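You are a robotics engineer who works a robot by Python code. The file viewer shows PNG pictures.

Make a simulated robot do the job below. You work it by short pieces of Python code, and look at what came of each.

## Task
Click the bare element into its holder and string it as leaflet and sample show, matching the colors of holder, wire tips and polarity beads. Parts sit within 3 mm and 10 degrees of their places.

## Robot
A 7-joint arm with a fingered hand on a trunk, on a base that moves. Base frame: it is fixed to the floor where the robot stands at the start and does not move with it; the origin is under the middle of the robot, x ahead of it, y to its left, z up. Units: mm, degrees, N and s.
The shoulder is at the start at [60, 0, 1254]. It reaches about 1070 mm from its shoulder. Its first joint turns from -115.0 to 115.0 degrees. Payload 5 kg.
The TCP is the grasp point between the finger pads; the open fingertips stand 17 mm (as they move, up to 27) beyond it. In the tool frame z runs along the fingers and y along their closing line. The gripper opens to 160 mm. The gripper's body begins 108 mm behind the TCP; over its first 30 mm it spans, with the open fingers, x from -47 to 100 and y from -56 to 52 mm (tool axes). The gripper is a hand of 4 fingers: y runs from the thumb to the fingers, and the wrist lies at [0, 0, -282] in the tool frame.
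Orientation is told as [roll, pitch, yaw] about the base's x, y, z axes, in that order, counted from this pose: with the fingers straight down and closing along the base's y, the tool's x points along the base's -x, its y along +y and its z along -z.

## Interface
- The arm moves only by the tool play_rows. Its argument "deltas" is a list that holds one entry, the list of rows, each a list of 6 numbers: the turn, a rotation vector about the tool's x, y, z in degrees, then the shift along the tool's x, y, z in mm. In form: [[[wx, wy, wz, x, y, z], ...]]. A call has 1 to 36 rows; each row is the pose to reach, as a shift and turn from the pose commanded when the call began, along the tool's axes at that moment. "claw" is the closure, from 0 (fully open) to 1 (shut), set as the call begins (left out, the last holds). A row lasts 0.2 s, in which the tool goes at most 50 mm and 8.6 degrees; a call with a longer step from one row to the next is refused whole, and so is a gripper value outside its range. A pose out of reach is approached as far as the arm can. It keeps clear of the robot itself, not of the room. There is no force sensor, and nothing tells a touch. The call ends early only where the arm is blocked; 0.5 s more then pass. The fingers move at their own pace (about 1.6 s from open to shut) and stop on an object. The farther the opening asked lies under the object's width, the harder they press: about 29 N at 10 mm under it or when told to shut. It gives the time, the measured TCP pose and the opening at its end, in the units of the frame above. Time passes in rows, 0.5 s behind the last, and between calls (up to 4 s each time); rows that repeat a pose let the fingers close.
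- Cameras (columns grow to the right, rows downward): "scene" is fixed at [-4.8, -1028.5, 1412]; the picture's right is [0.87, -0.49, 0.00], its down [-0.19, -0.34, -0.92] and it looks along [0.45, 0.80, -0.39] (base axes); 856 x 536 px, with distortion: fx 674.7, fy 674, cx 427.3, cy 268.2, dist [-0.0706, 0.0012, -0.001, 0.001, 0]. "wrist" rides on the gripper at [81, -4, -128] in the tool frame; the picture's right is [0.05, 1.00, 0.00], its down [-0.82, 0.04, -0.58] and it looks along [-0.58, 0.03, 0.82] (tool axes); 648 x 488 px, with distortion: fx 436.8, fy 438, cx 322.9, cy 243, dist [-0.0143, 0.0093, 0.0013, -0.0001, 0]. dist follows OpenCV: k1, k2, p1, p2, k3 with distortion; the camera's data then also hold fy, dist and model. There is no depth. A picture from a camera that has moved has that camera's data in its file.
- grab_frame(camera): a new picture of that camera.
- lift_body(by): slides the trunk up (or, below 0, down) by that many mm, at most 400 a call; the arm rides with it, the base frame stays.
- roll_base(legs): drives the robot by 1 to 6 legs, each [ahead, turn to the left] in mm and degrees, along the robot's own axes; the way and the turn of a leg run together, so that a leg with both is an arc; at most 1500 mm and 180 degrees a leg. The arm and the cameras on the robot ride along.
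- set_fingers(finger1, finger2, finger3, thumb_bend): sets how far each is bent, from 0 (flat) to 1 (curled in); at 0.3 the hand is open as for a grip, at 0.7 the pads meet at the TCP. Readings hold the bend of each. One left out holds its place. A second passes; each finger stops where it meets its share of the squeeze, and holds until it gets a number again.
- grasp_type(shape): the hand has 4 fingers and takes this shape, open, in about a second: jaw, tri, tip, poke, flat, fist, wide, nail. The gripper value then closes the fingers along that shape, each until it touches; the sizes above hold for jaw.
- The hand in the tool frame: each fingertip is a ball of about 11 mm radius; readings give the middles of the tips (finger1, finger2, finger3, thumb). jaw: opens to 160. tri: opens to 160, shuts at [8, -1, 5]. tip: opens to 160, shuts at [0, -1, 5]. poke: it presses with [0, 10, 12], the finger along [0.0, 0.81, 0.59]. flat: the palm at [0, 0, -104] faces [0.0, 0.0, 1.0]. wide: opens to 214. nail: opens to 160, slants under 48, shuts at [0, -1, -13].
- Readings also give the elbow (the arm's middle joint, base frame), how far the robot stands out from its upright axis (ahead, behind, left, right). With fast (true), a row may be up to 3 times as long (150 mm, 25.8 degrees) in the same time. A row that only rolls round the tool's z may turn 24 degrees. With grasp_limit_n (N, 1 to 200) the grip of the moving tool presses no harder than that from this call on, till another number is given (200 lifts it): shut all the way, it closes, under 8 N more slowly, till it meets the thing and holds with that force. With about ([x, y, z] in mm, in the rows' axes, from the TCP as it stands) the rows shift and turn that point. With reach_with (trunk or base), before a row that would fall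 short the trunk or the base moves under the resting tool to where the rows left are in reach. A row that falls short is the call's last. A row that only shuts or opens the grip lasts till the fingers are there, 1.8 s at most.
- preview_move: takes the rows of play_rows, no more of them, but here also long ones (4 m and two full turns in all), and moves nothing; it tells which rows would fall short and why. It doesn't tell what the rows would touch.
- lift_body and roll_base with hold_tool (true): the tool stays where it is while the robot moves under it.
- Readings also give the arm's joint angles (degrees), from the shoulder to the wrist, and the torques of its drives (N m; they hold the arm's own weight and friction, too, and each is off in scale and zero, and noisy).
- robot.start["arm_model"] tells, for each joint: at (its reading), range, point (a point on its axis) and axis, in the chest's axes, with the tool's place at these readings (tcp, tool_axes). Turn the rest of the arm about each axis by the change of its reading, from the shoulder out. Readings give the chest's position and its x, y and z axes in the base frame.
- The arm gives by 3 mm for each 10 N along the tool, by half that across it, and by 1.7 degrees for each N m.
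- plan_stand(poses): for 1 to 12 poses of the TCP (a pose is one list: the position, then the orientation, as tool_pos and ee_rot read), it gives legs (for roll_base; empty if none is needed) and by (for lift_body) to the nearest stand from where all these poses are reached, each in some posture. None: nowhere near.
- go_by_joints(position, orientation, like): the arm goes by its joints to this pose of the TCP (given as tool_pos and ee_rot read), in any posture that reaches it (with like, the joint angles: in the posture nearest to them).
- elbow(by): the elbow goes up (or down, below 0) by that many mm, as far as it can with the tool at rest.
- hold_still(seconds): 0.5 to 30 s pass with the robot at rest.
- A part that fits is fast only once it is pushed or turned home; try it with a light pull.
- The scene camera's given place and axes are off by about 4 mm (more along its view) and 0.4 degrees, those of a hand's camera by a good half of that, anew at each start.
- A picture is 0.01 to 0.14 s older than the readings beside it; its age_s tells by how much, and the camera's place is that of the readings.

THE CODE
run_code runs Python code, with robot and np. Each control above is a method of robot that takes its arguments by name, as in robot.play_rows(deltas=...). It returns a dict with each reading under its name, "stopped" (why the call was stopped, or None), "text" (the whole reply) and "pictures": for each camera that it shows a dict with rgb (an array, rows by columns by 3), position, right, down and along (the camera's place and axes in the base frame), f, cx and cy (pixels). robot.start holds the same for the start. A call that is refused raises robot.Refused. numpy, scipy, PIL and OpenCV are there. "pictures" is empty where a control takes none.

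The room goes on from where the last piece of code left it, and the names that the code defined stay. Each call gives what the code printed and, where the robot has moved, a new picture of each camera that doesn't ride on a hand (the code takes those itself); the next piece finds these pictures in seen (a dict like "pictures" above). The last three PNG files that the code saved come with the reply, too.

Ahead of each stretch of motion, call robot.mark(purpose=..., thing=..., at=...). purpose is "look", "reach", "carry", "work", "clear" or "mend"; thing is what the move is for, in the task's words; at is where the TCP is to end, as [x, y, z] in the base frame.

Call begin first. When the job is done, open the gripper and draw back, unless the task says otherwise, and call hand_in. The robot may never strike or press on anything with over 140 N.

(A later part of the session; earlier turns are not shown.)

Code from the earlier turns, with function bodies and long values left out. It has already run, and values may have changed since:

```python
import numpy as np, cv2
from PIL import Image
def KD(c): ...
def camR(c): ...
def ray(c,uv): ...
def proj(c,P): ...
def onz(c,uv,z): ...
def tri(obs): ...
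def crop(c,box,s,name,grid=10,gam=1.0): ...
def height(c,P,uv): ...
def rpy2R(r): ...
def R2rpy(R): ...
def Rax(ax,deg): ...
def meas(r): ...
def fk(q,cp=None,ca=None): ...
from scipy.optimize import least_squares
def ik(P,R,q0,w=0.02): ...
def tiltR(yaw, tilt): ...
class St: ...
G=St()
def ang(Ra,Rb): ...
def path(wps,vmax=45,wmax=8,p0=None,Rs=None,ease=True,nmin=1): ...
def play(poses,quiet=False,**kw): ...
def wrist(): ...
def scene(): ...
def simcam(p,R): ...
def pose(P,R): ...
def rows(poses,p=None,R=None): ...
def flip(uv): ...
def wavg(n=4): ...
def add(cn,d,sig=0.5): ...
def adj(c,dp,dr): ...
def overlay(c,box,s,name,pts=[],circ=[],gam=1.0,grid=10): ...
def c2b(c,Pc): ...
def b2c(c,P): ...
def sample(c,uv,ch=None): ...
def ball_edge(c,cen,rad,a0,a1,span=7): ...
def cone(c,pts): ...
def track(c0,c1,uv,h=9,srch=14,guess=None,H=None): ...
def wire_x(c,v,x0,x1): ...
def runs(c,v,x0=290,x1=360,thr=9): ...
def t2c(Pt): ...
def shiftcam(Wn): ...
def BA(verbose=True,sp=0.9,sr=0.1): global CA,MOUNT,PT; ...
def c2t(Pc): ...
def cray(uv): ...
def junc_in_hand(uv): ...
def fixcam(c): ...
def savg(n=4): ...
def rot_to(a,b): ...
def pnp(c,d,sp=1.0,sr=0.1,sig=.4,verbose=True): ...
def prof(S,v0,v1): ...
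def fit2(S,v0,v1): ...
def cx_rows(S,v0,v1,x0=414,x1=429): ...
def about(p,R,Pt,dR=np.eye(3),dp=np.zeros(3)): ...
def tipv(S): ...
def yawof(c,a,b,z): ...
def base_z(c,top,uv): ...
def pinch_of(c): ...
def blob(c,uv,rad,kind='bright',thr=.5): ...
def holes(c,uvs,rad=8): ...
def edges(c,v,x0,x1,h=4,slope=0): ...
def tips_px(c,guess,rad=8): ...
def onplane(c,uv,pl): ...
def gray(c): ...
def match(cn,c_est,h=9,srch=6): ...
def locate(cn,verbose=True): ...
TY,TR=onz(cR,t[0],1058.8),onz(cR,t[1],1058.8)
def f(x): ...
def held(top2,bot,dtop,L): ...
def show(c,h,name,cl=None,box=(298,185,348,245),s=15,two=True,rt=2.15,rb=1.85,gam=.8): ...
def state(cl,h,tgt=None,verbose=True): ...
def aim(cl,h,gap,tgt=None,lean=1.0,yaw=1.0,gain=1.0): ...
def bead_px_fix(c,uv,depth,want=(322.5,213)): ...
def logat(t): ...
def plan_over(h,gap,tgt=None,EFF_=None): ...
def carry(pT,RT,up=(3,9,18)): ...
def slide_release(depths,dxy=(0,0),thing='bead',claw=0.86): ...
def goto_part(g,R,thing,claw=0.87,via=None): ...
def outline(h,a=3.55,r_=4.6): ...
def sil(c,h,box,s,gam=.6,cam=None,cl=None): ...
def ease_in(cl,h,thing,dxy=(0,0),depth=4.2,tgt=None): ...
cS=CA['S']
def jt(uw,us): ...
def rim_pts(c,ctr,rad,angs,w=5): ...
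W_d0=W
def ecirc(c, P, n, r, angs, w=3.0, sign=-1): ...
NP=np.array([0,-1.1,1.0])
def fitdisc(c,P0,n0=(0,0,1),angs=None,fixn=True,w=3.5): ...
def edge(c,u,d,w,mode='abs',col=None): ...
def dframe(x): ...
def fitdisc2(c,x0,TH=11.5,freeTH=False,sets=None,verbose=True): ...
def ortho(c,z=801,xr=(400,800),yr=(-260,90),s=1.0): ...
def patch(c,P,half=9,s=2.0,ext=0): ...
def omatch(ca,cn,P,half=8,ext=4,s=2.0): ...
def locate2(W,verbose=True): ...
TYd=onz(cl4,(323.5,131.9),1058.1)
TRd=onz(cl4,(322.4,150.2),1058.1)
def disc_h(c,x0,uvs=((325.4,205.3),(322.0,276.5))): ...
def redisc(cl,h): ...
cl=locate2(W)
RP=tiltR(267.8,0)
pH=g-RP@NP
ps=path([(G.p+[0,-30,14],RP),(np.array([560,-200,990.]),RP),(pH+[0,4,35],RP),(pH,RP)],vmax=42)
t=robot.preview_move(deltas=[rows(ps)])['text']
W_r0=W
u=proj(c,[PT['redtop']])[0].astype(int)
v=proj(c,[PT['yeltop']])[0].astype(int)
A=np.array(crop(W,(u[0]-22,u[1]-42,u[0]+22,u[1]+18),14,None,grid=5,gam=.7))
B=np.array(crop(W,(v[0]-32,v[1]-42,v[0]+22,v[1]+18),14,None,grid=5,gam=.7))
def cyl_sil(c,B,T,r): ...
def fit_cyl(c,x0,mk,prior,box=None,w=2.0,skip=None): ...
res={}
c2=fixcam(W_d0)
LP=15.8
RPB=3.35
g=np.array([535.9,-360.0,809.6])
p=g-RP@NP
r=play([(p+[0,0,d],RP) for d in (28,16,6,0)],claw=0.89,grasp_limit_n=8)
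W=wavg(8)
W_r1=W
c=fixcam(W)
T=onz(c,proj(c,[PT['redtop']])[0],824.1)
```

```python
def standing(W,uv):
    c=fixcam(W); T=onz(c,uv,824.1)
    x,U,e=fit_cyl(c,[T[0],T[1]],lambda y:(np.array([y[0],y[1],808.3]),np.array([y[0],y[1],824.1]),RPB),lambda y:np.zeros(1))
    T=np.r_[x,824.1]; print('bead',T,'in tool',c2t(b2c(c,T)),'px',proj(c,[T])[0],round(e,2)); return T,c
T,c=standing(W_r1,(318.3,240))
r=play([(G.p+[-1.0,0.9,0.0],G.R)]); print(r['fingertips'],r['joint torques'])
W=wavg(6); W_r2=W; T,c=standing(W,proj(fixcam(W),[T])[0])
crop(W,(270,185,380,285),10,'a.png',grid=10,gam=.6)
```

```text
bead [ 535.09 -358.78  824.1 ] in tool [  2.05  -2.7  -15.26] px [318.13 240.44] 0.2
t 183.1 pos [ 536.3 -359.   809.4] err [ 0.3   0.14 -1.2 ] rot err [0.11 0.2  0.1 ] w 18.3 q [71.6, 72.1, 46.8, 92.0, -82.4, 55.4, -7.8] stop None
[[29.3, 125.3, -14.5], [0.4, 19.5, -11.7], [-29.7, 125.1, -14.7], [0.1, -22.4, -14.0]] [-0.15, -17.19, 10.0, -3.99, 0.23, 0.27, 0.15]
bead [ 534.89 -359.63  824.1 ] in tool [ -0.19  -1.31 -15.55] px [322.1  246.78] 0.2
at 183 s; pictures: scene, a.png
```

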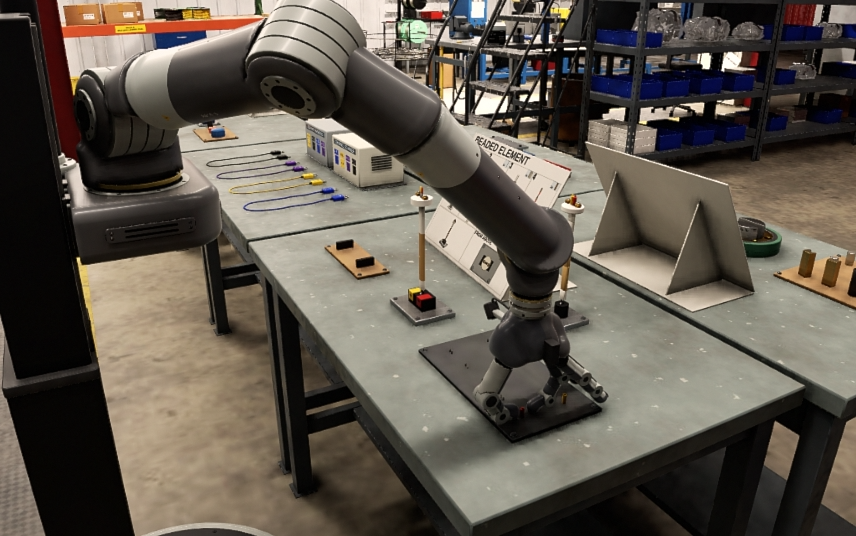

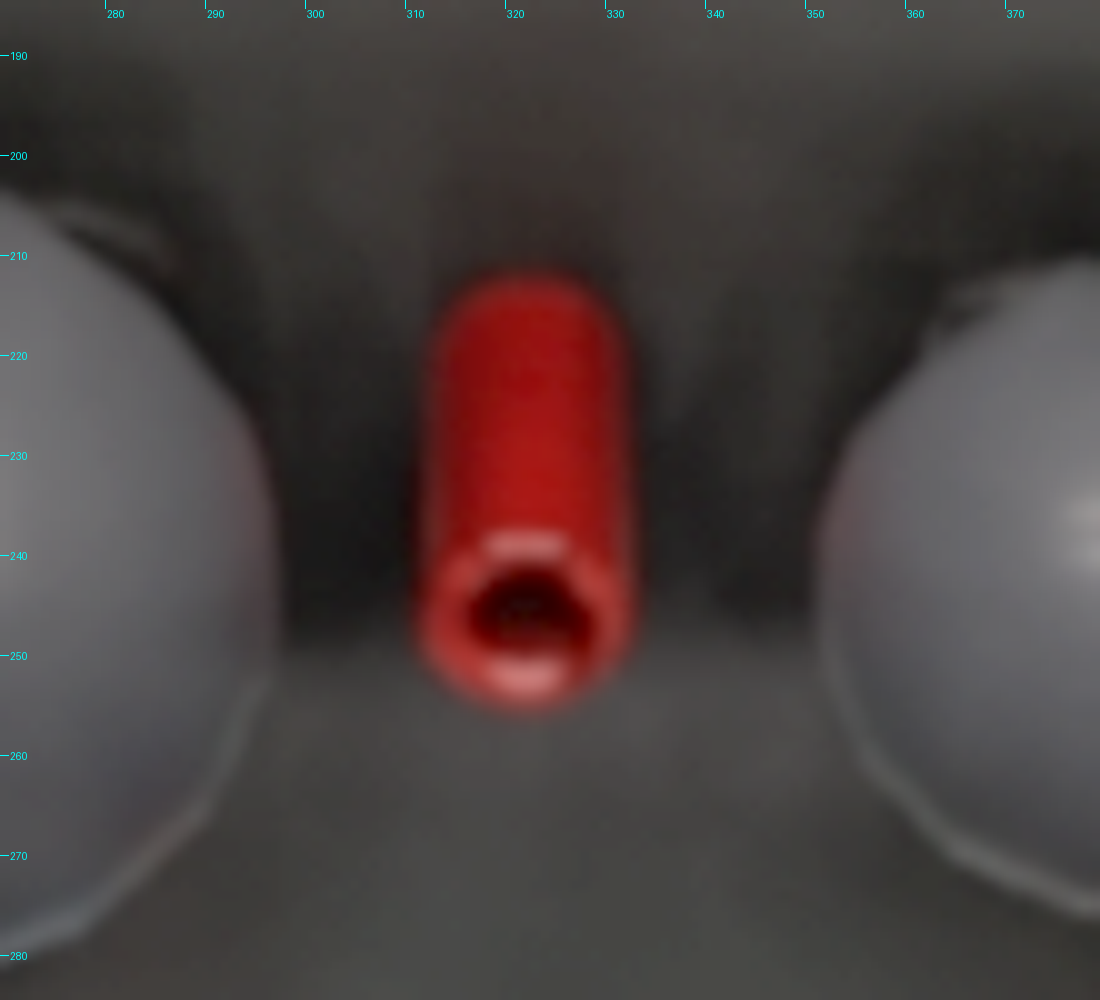

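```python
R1=Rax([0,0,1],0.9)@G.R
r=play([(G.p,Rax([0,0,1],a)@G.R) for a in (0.4,0.7,0.9)],claw=1.0,grasp_limit_n=4); print(r['fingertips'],r['joint torques'])
W_r3=wavg(1)
if r['grip_width']<8:
    robot.mark(purpose='carry',thing='red polarity bead',at=[588.5,46.3,1064.])
    r=play([(G.p+[0,0,d],G.R) for d in (2.5,6.5)]); print(r['fingertips'],r['joint torques'])
W=wavg(6); W_r4=W
Image.fromarray(np.hstack([np.array(crop(c_,(290,195,355,275),11,None,grid=5,gam=.6)) for c_ in (W_r3,W)])).save('a.png')
```

```text
t 184.2 pos [ 534.5 -358.8  809.6] err [-1.5   0.34 -1.  ] rot err [ 0.31  0.29 -0.3 ] w 3.9 q [71.6, 72.0, 46.8, 92.1, -82.3, 55.5, -8.4] stop None
[[29.5, 124.0, -14.2], [0.0, 11.2, -11.1], [-29.8, 124.0, -13.2], [0.0, -14.7, -14.3]] [0.35, -16.95, 9.95, -4.29, 0.12, 0.19, 0.14]
t 185.1 pos [ 536.1 -357.7  816.3] err [ 0.1   1.44 -0.8 ] rot err [ 0.11  0.2  -0.4 ] w 2.4 q [72.3, 71.9, 47.8, 92.5, -83.1, 56.4, -8.4] stop None
[[30.0, 108.0, -2.5], [0.0, 10.5, -11.6], [-30.3, 107.8, -2.1], [-0.4, -16.3, -14.0]] [0.86, -16.79, 10.26, -3.3, 0.32, 0.33, 0.2]
at 185 s; pictures: scene, a.png
```

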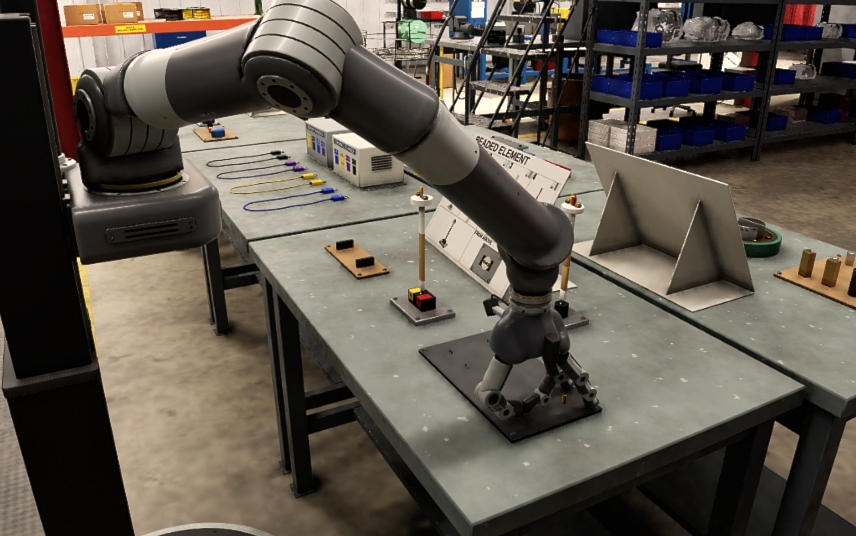

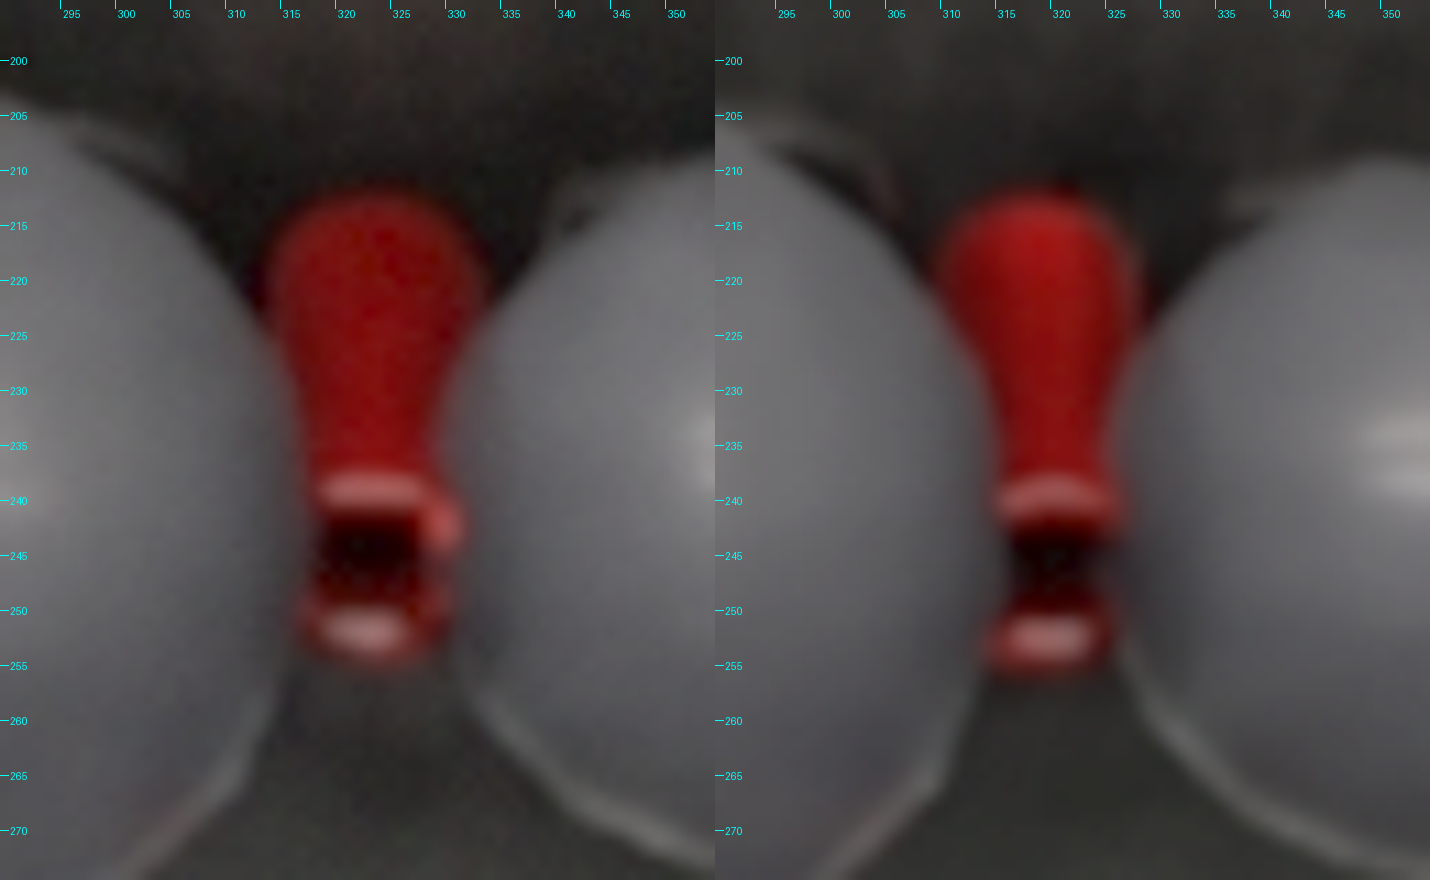

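```python
PB=np.array([-0.3,-1.6,0.5])
pT=TRd+[-0.3,-1.5,1.5+7]-RP@PB
ps=[(G.p+[0,0,d],G.R) for d in (6,15)]; p0=ps[-1][0]
mid=p0+(pT-p0)*.5; mid[2]=pT[2]-45; mid[1]=pT[1]-150
ps+=path([(p0+[2,8,55],G.R),(mid,RP),(pT+[0,-35,12],RP),(pT,RP)],p0=p0,Rs=G.R,vmax=38)
t=robot.preview_move(deltas=[rows(ps)])['text']; print(len(ps),t); assert t.startswith('every')
robot.mark(purpose='carry',thing='red polarity bead',at=[float(x) for x in pT])
r=play(ps); print(r['fingertips'])
W=wavg(8); W_r5=W; cl=locate2(W)
overlay(W,(290,165,355,275),10,'a.png',pts=list(proj(cl,[TYd,TRd])),circ=[],grid=5,gam=.7)
S=savg(8); crop(S,(400,165,445,210),16,'b.png',grid=5,gam=.7)
```

```text
18 every row is in reach
fingertips at the last pose, as now bent (base frame): [[697.0, 71.0, 1068.0], [598.0, 45.0, 1078.0], [695.0, 11.0, 1068.0], [572.0, 46.0, 1080.0]]
t 189.3 pos [ 588.6   45.4 1066.2] err [-0.29  0.33 -0.9 ] rot err [-0.29  0.21 -0.  ] w 2.4 q [47.1, 45.4, 70.5, 110.2, -70.5, 72.6, 27.1] stop None
[[29.9, 106.6, -1.4], [0.0, 10.5, -11.6], [-31.3, 106.1, 0.1], [-0.4, -16.3, -14.0]]
locate2 [ 0.74 -0.21 -0.53 -0.06  0.06 -0.02] 24 0.08
at 189 s; pictures: scene, a.png, b.png
```

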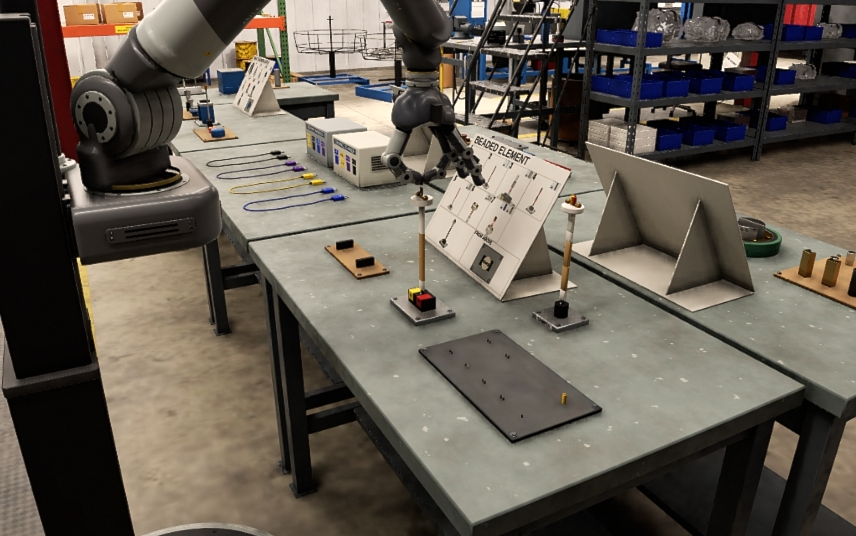

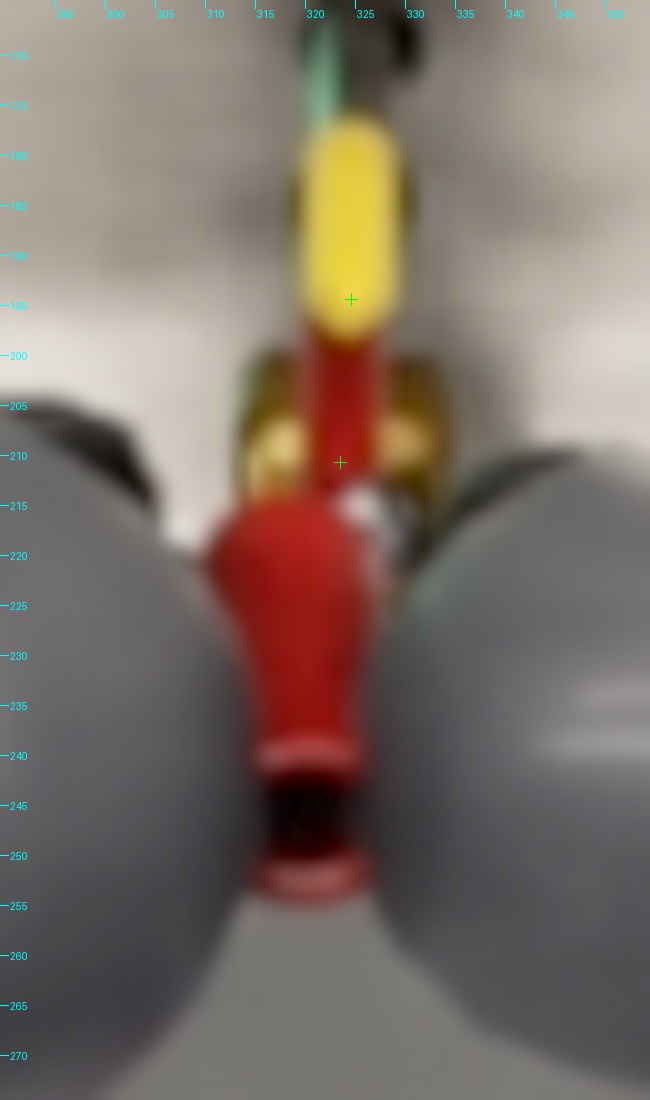

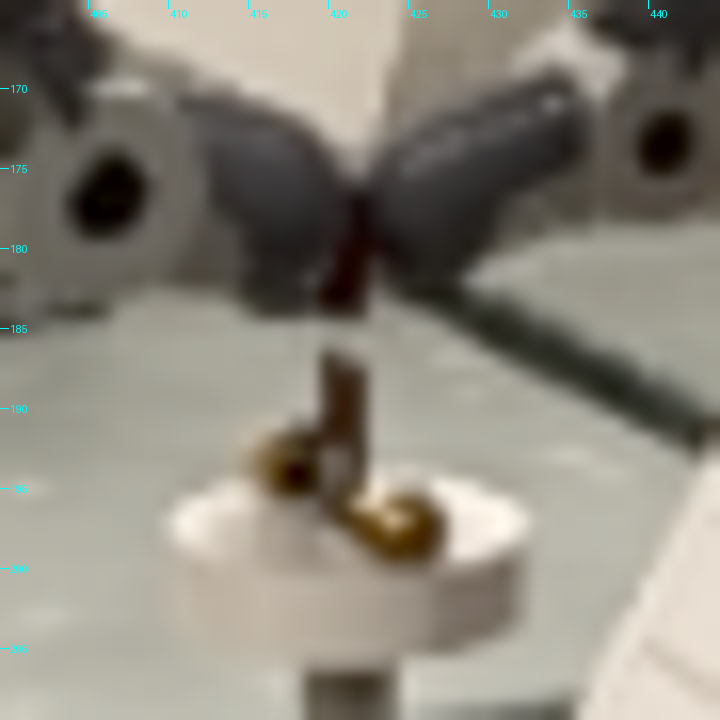

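```python
c=fixcam(W_r2); Tt=np.array([534.89,-359.63,824.1]); dT=b2c(c,Tt)[2]; ub=proj(c,[Tt-[0,0,LP]])[0]; print('top depth',dT,'bottom px',ub)
def held1(top,bot,dtop,L=15.8):
    T=cray(top)*dtop; d=cray(bot); aa=d@d;bb=-2*d@T;cc=T@T-L*L; B=d*(-bb+np.sqrt(bb*bb-4*aa*cc))/2/aa
    return dict(T=T,B=B,ax=(T-B)/L,e=camR(cl).T@((TY-TR)/np.linalg.norm(TY-TR)),L=L)
off=ub[1]-211.3
hr=held1((320.3,246.4),(318.6,213.7+off),dT); state(cl,hr,TRd); print(c2t(hr['T']),c2t(hr['B']))
print('scene',proj(cS,[c2b(cl,hr['B']),c2b(cl,hr['T']),TRd+[0,0,1.5],TYd+[0,0,1.5]]))
def showp(W,cl,h,name,box=(295,180,350,262),s=12):
    P=cyl_sil(cl,c2b(cl,h['B']),c2b(cl,h['T']),RPB)[::4]
    overlay(W,box,s,name,pts=list(proj(cl,[TYd,TRd])),circ=[(p,.12) for p in P],grid=5,gam=.7)
showp(W,cl,hr,'a.png')
```

```text
top depth 141.90927723357748 bottom px [322.34 220.73]
to go xy [1.73 1.52] gap 4.5 lean x,y [2.62 4.48] yaw to go 0.0
[ -0.12  -1.9  -15.48] [-1.28 -2.53  0.27]
scene [[421.23 184.78]
 [421.22 176.44]
 [421.66 186.75]
 [420.09 185.86]]
at 189 s; pictures: a.png
```

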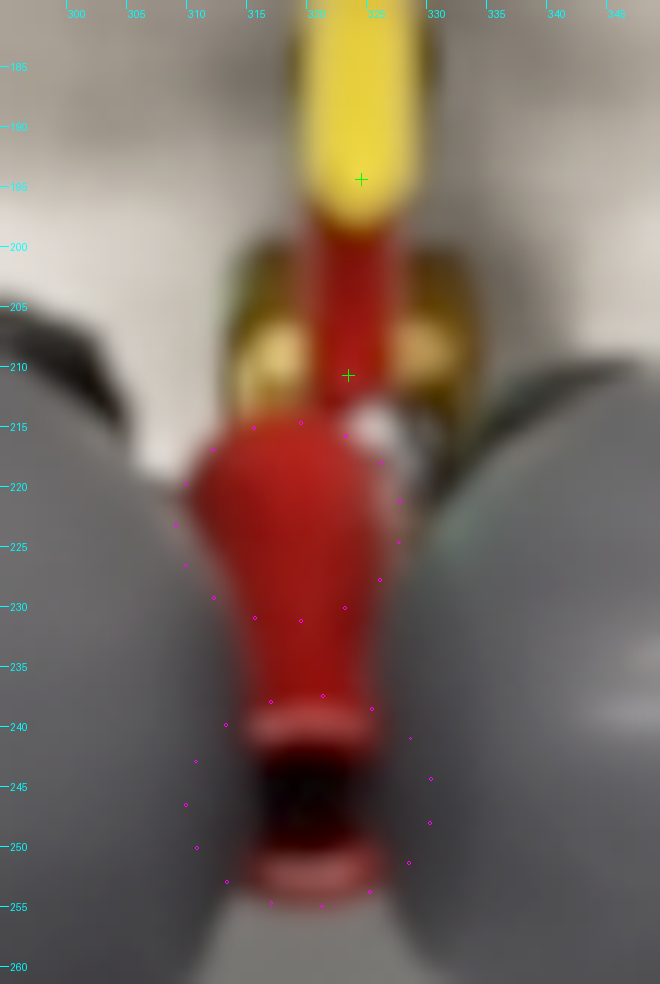

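```python
dP=dT-1.2
hr=held1((320.3,246.4),(318.6,222.8),dP); state(cl,hr,TRd)
p,R=aim(cl,hr,2.3,tgt=TRd,lean=.6,yaw=0,gain=.75); print(p-G.p,ang(R,G.R))
r=play(path([(p,R)],nmin=2))
W=wavg(8); W_r6=W; cl=locate2(W); state(cl,hr,TRd); showp(W,cl,hr,'a.png')
print('scene',proj(cS,[c2b(cl,hr['B']),c2b(cl,hr['T']),TRd+[0,0,1.5],TYd+[0,0,1.5]]))
S=savg(16); crop(S,(408,172,434,200),28,'b.png',grid=2,gam=.6)
```

```text
to go xy [1.72 0.75] gap 5.4 lean x,y [2.6  4.26] yaw to go 0.0
[ 1.31  0.6  -3.04] 3.0003788980757378
t 190.0 pos [ 589.6   45.3 1061.7] err [-0.6  -0.36 -2.36] rot err [0.1  0.36 0.08] w 2.4 q [50.0, 46.4, 71.9, 111.5, -69.8, 69.2, 27.3] stop None
locate2 [ 0.87  0.62 -1.7  -0.12 -0.05 -0.11] 25 0.07
to go xy [-0.38  1.69] gap 2.1 lean x,y [1.15 1.36] yaw to go -0.2
scene [[422.26 185.85]
 [422.28 177.63]
 [421.66 186.75]
 [420.09 185.86]]
at 190 s; pictures: scene, a.png, b.png
```

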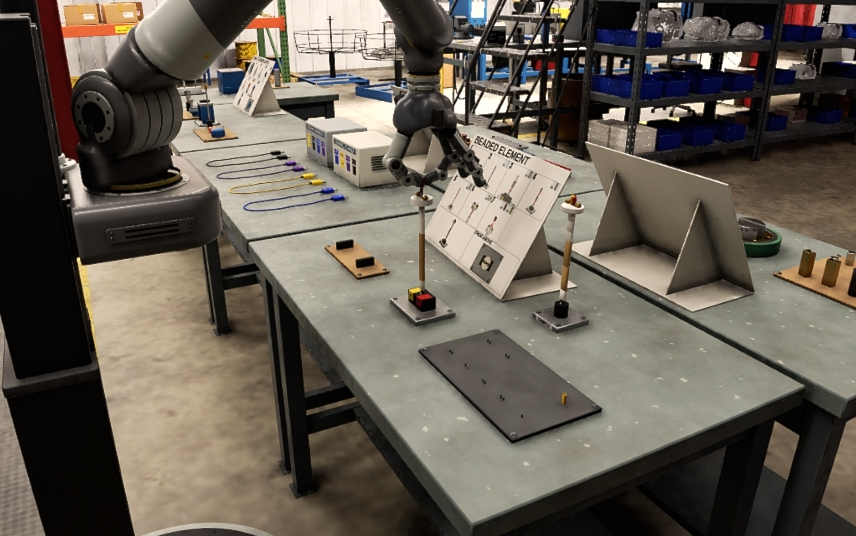

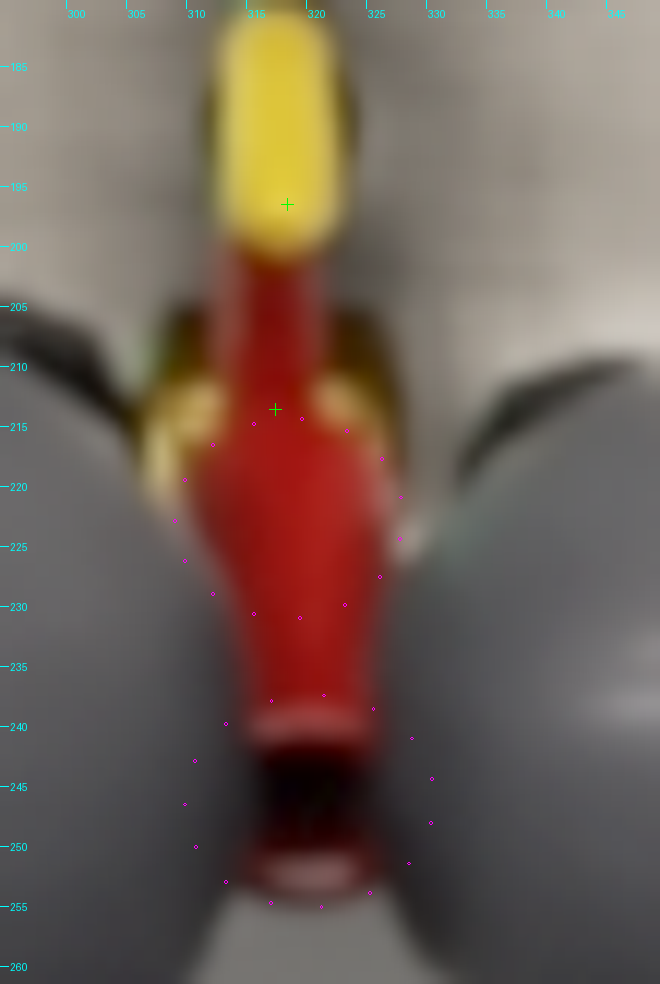

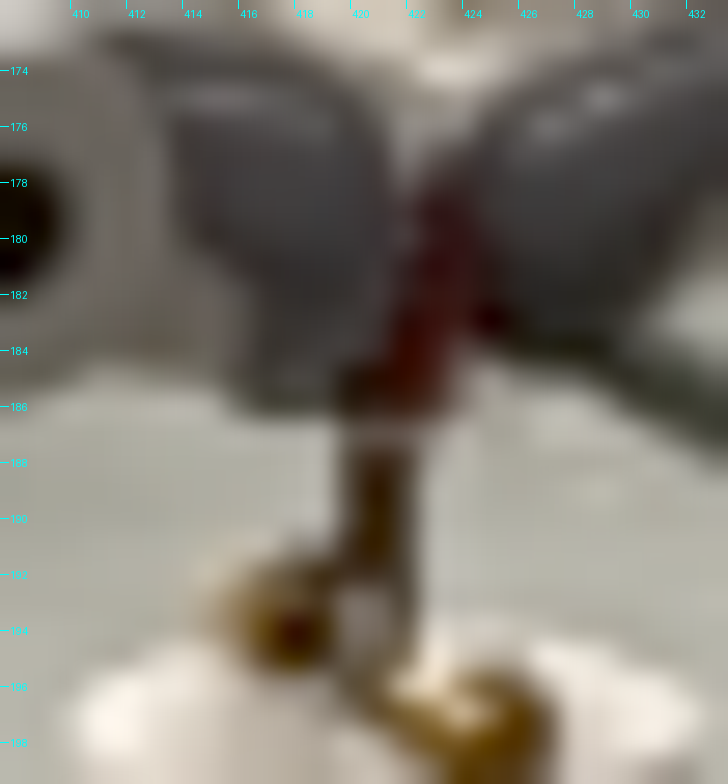

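```python
r=play([(G.p+[-0.45,1.0,0],G.R)])
W=wavg(8); W_r7=W; cl=locate2(W); state(cl,hr,TRd); showp(W,cl,hr,'a.png')
print('scene',proj(cS,[c2b(cl,hr['B']),c2b(cl,hr['T']),TRd+[0,0,1.5],TYd+[0,0,1.5]]))
S=savg(16); crop(S,(408,172,434,200),28,'b.png',grid=2,gam=.6)
```

```text
t 191.2 pos [ 587.3   47.7 1063.3] err [-2.45  1.04 -0.76] rot err [0.09 0.26 0.08] w 2.4 q [50.0, 46.3, 72.0, 111.7, -69.7, 69.1, 27.4] stop None
locate2 [ 0.84  0.15 -1.44  0.02 -0.13 -0.06] 23 0.09
to go xy [0.54 0.4 ] gap 3.0 lean x,y [1.13 1.34] yaw to go -0.2
scene [[421.51 185.27]
 [421.52 177.06]
 [421.66 186.75]
 [420.09 185.86]]
at 191 s; pictures: scene, a.png, b.png
```

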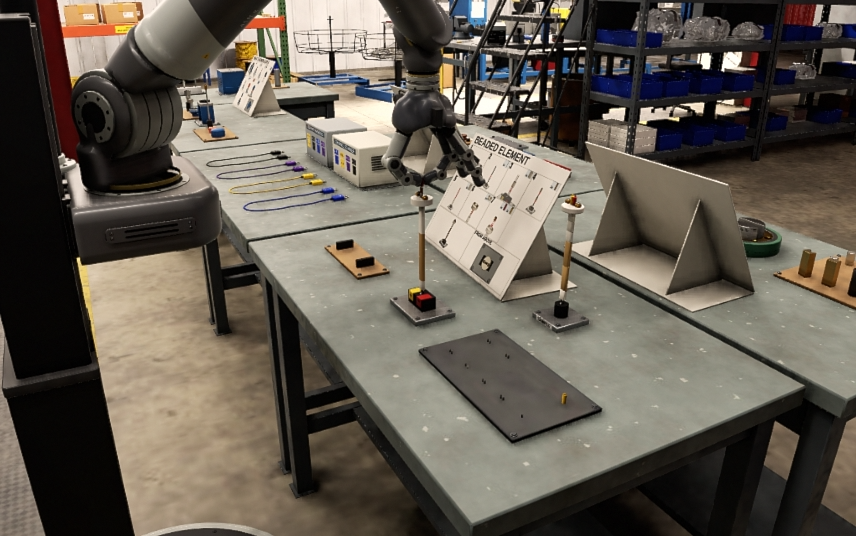

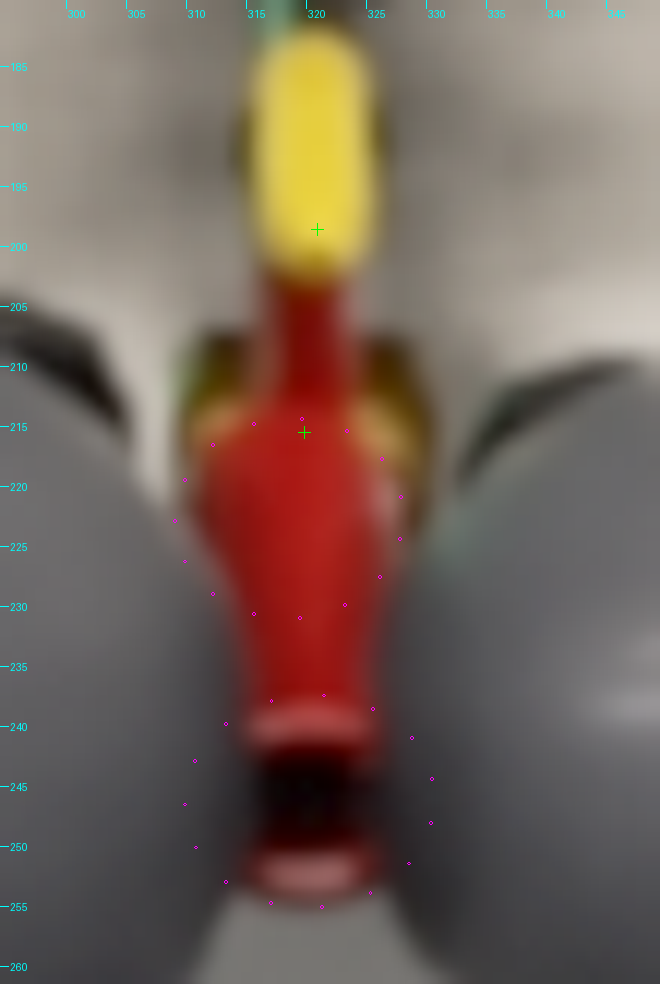

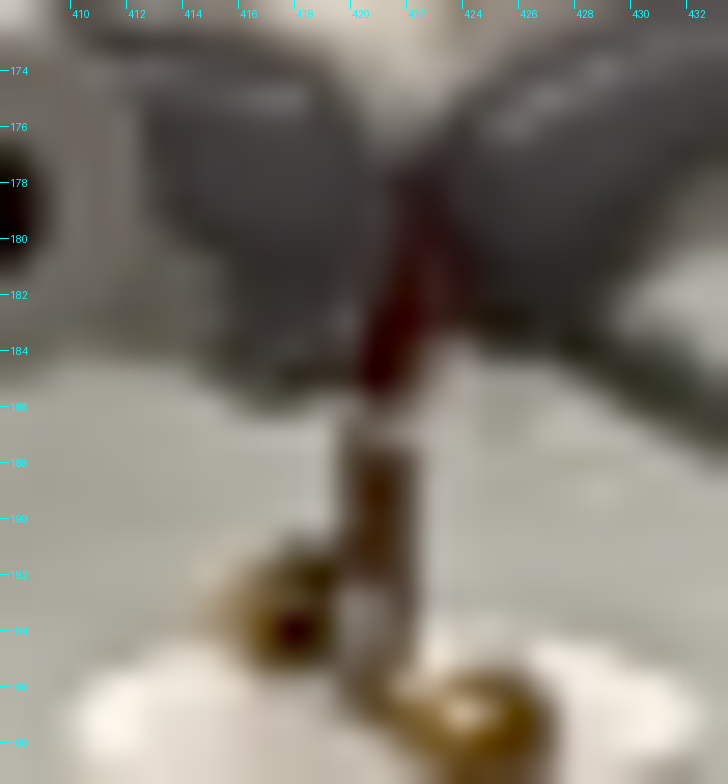

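```python
robot.mark(purpose='work',thing='red polarity bead onto the red wire',at=[float(x) for x in G.p-[0,0,13]])
t0=np.array(G.last['joint torques']); p1=G.p+[0.25,0.05,0]
r=play([(p1-[0,0,d],G.R) for d in (1.8,3.8,5.8)]); print('torque change',np.array(r['joint torques'])-t0)
W=wavg(6); W_r8=W; cl=locate2(W); state(cl,hr,TRd); showp(W,cl,hr,'a.png')
S=savg(10); crop(S,(408,172,434,200),28,'b.png',grid=2,gam=.6)
```

```text
t 192.1 pos [ 588.2   46.7 1056.3] err [-1.8  -0.01 -1.96] rot err [0.1  0.36 0.18] w 2.4 q [49.5, 46.7, 71.3, 111.7, -70.0, 68.4, 27.9] stop None
torque change [ 0.21 -0.46  0.05  0.07 -0.01 -0.07  0.04]
locate2 [ 1.48 -0.26 -1.31 -0.04  0.03 -0.13] 22 0.07
to go xy [-0.38  0.31] gap -3.7 lean x,y [1.16 1.34] yaw to go -0.2
at 192 s; pictures: scene, a.png, b.png
```

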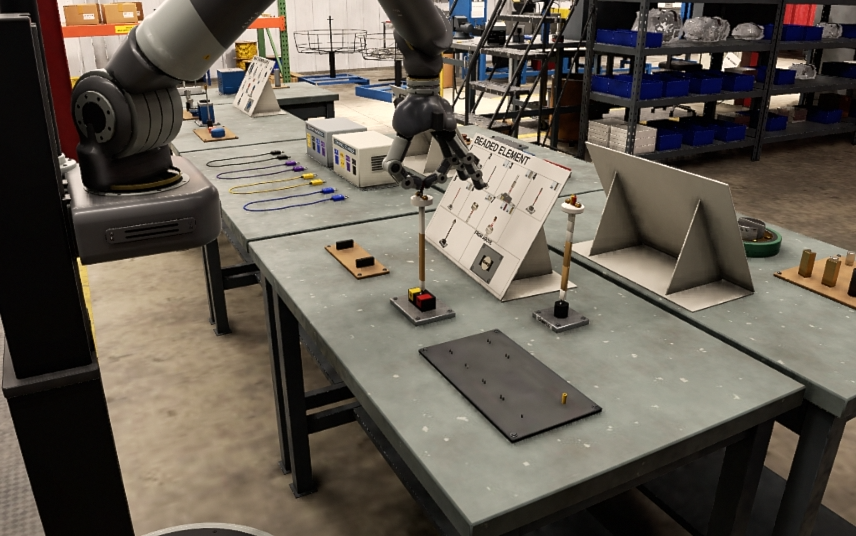

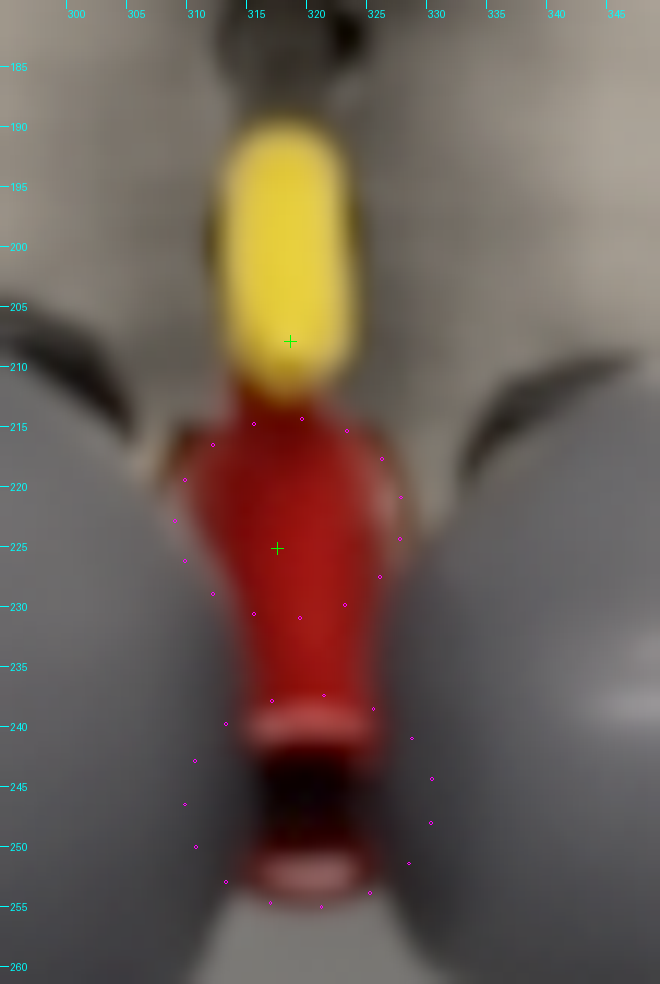

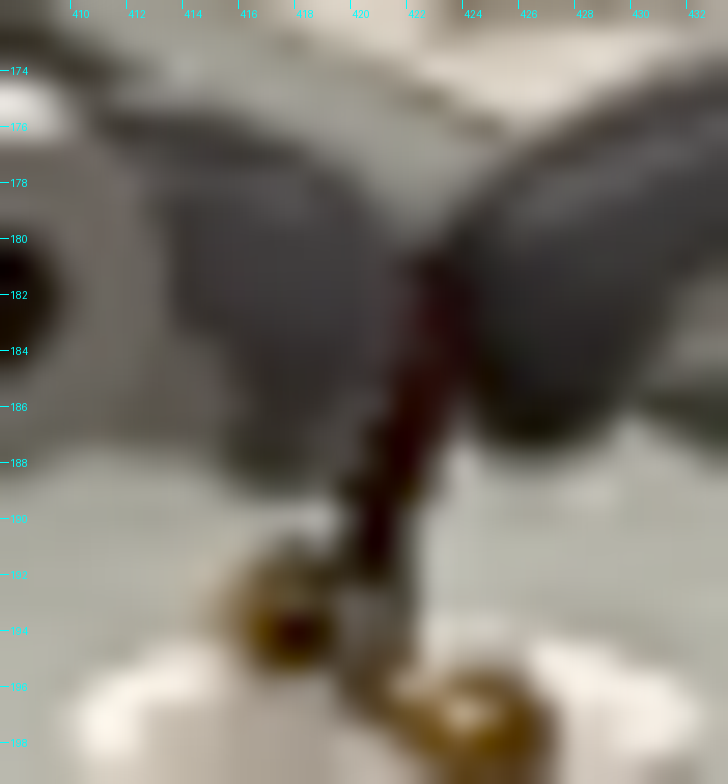

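```python
p1=G.p+[-0.3,0.1,0]
r=play([(p1-[0,0,d],G.R) for d in (3,6.5)]); print('torque change',np.array(r['joint torques'])-t0)
Wq=wavg(2); cq=locate2(Wq); err,_,_=state(cq,hr,TRd)
robot.mark(purpose='clear',thing='red polarity bead',at=[float(x) for x in G.p])
r=play([(G.p,G.R)],claw=0.88,grasp_limit_n=8); print(r['fingertips'])
W=wavg(6); W_r9=W; cl=locate2(W)
A=np.array(crop(Wq,(290,180,350,275),8,None,grid=5,gam=.7)); overlay(W,(290,180,350,275),8,'t.png',pts=list(proj(cl,[TYd,TRd])),circ=[],grid=5,gam=.7)
Image.fromarray(np.hstack([A,np.array(Image.open('t.png').convert('RGB'))])).save('a.png'); import os; os.remove('t.png')
S=savg(10); crop(S,(400,172,445,215),16,'b.png',grid=5,gam=.6)
```

```text
t 192.7 pos [ 588.8   46.5 1052.9] err [-0.9  -0.31  1.14] rot err [0.1  0.36 0.08] w 2.3 q [49.2, 47.1, 70.7, 111.8, -70.4, 67.9, 28.3] stop None
torque change [ 0.09 -0.55 -0.19  0.26 -0.17 -0.08  0.07]
locate2 [ 0.03 -0.1  -0.71 -0.02 -0.06 -0.01] 23 0.07
to go xy [-0.69  1.32] gap -9.0 lean x,y [1.2  1.33] yaw to go -0.2
t 194.2 pos [ 588.8   46.5 1053. ] err [-0.9  -0.31  1.24] rot err [0.1  0.36 0.08] w 18.7 q [49.2, 47.1, 70.7, 111.8, -70.4, 67.8, 28.3] stop None
[[30.2, 123.4, -14.1], [0.3, 20.0, -10.5], [-30.3, 124.9, -15.6], [1.0, -22.4, -13.0]]
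locate2 [ 0.25 -0.06 -0.66 -0.03 -0.04 -0.01] 23 0.12
at 194 s; pictures: scene, a.png, b.png
```

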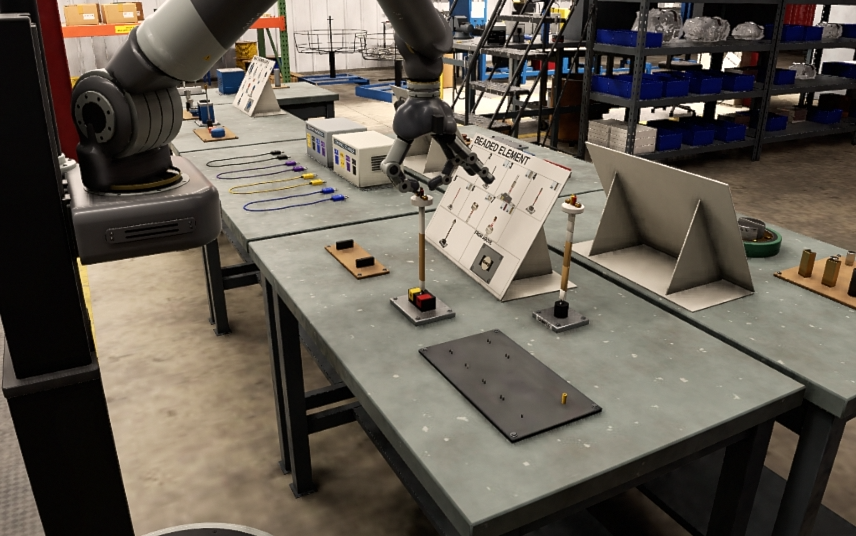

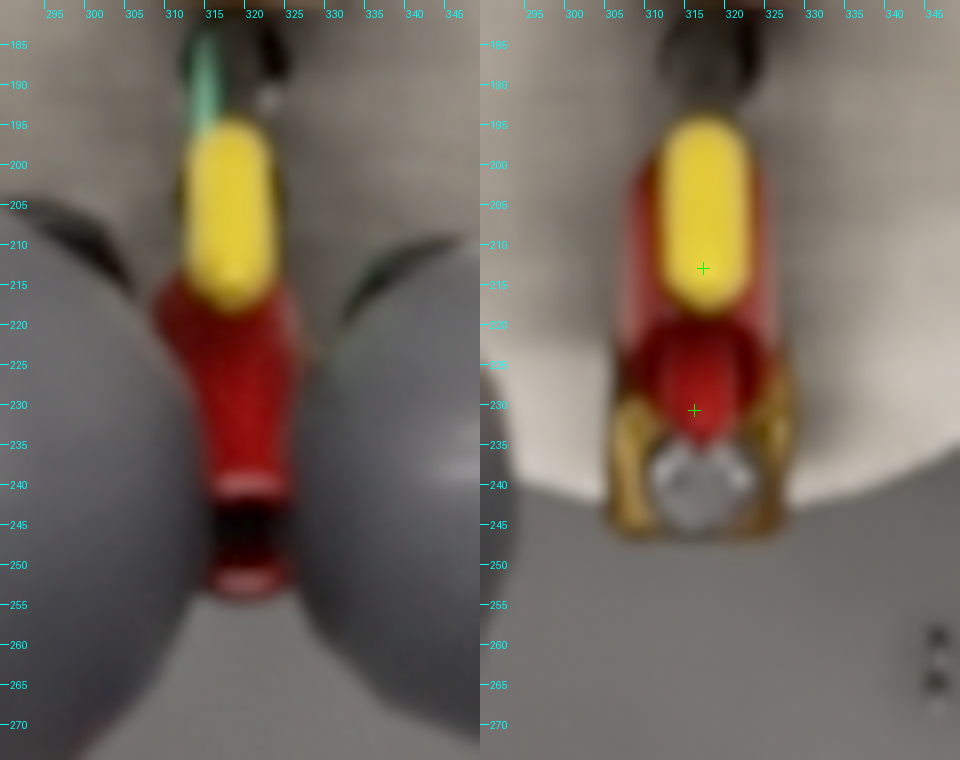

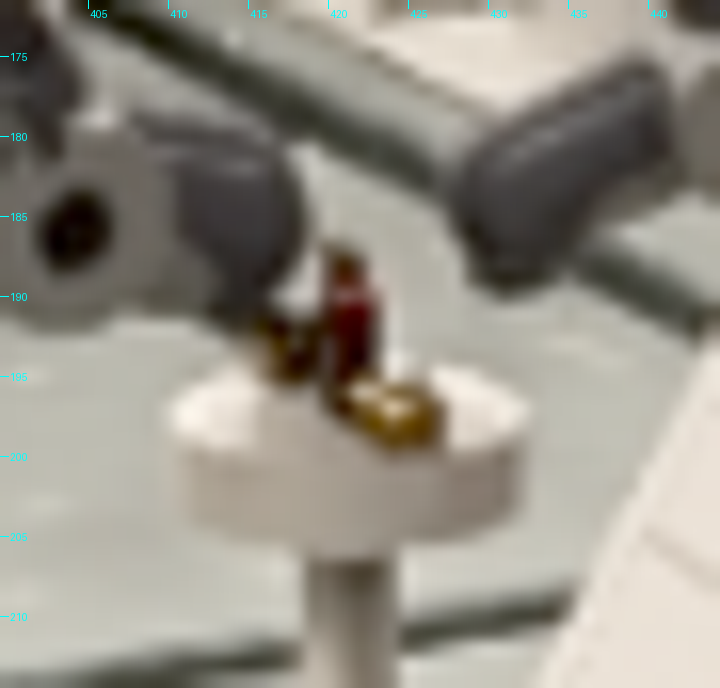

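```python
g=np.array([615.5,-360.9,809.9]); p=g-RP@NP
ps=path([(G.p+[0,-6,14],G.R),(G.p+[2,-45,16],RP),(np.array([606,-230,975.]),RP),(p+[0,3,62],RP),(p+[0,0,26],RP)],vmax=42)+[(p+[0,0,d],RP) for d in (14,5,0)]
t=robot.preview_move(deltas=[rows(ps)])['text']; print(len(ps),t); assert t.startswith('every')
robot.mark(purpose='reach',thing='yellow polarity bead',at=[float(x) for x in p])
r=play(ps); print(r['fingertips'],r['joint torques'])
W=wavg(8); W_y1=W
b=blob(W,proj(fixcam(W),[PT['yeltop']-[0,0,8]])[0],(16,32)); print(b)
T,c=standing(W,b[0]+[0,12.3])
crop(W,(270,185,380,285),10,'a.png',grid=10,gam=.6)
```

```text
17 every row is in reach
fingertips at the last pose, as now bent (base frame): [[741.0, -335.0, 824.0], [636.0, -361.0, 821.0], [739.0, -395.0, 825.0], [594.0, -360.0, 824.0]]
t 197.9 pos [ 613.8 -361.5  810.8] err [-2.8  -0.56 -0.1 ] rot err [0.21 0.19 0.2 ] w 18.7 q [62.8, 76.9, 47.9, 76.6, -79.5, 62.3, -15.0] stop None
[[30.1, 124.5, -14.5], [0.3, 20.0, -10.5], [-30.3, 124.9, -15.6], [1.0, -22.4, -13.0]] [0.51, -19.87, 10.32, -4.82, 0.09, 0.18, 0.2]
(array([327.86, 230.8 ]), np.float64(0.8455416400778493), 716.32)
bead [ 615.76 -361.98  824.1 ] in tool [  0.61   0.64 -14.  ] px [328.17 242.27] 0.19
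at 198 s; pictures: scene, a.png
```

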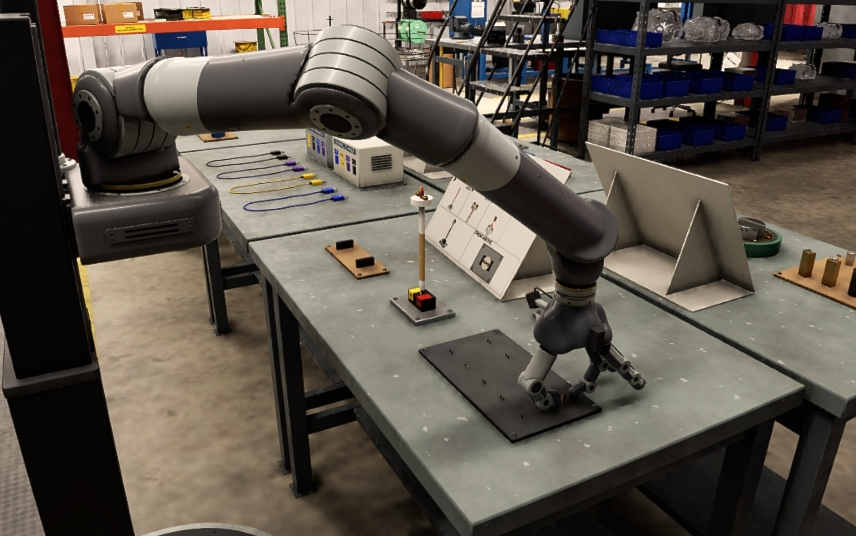

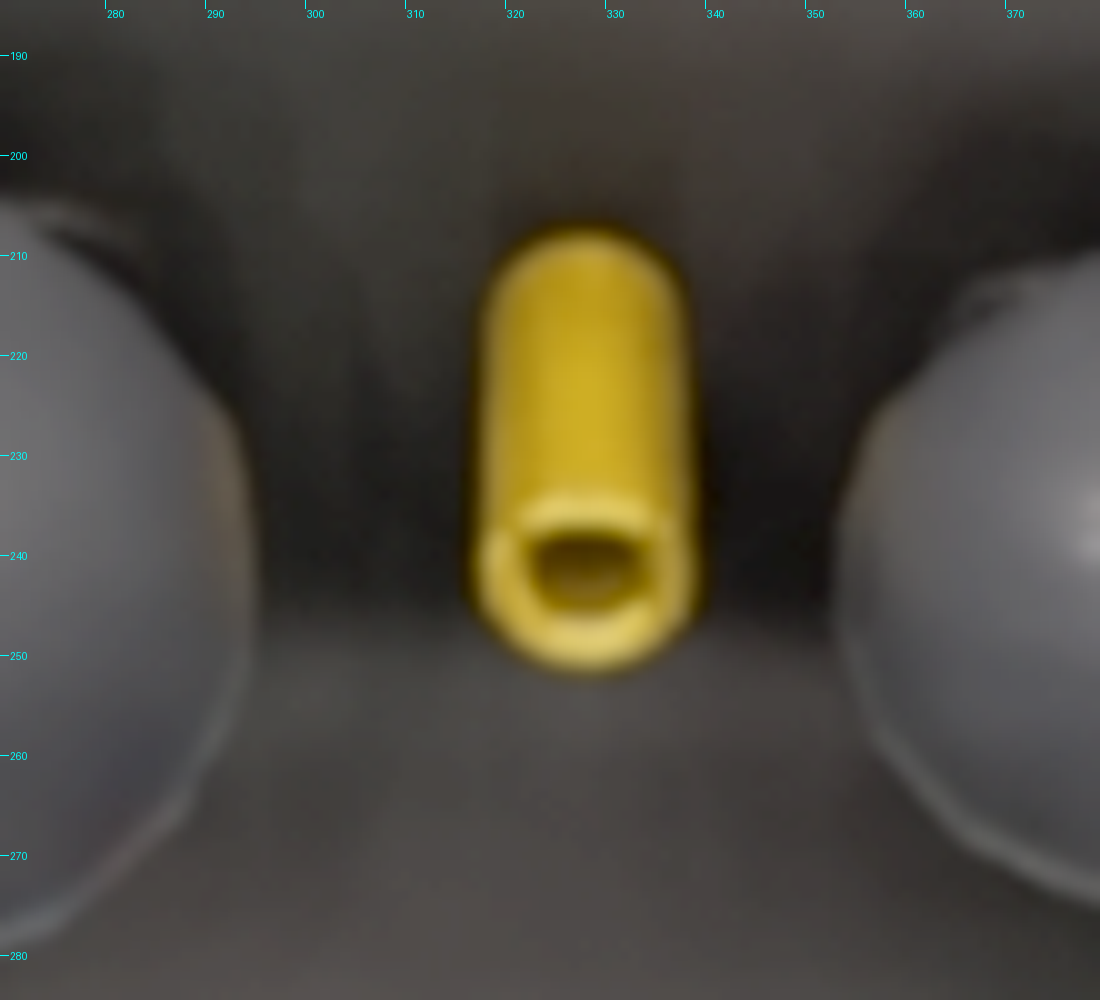

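```python
r=play([(G.p+[1.5,0.4,-1.2],G.R)]); print(r['fingertips'],r['joint torques'])
W=wavg(6); W_y2=W
b=blob(W,(323,234),(16,32)); print(b)
Ty,c=standing(W,b[0]+[0,11.5]); pt=c2t(b2c(c,Ty))
crop(W,(270,185,380,285),10,'a.png',grid=10,gam=.6)
```

```text
t 198.4 pos [ 616.2 -361.4  809.8] err [-1.9  -0.86  0.1 ] rot err [0.11 0.2  0.2 ] w 18.7 q [62.5, 77.1, 47.9, 76.3, -79.4, 62.4, -15.0] stop None
[[30.1, 124.5, -14.5], [0.3, 20.0, -10.5], [-30.3, 124.9, -15.6], [1.0, -22.4, -13.0]] [0.22, -19.39, 9.75, -4.97, 0.1, 0.21, 0.22]
(array([320.42, 233.9 ]), np.float64(-0.5764824856828465), 709.08)
bead [ 614.61 -362.36  824.1 ] in tool [ -0.01  -1.99 -15.13] px [320.04 245.51] 0.1
at 198 s; pictures: scene, a.png
```

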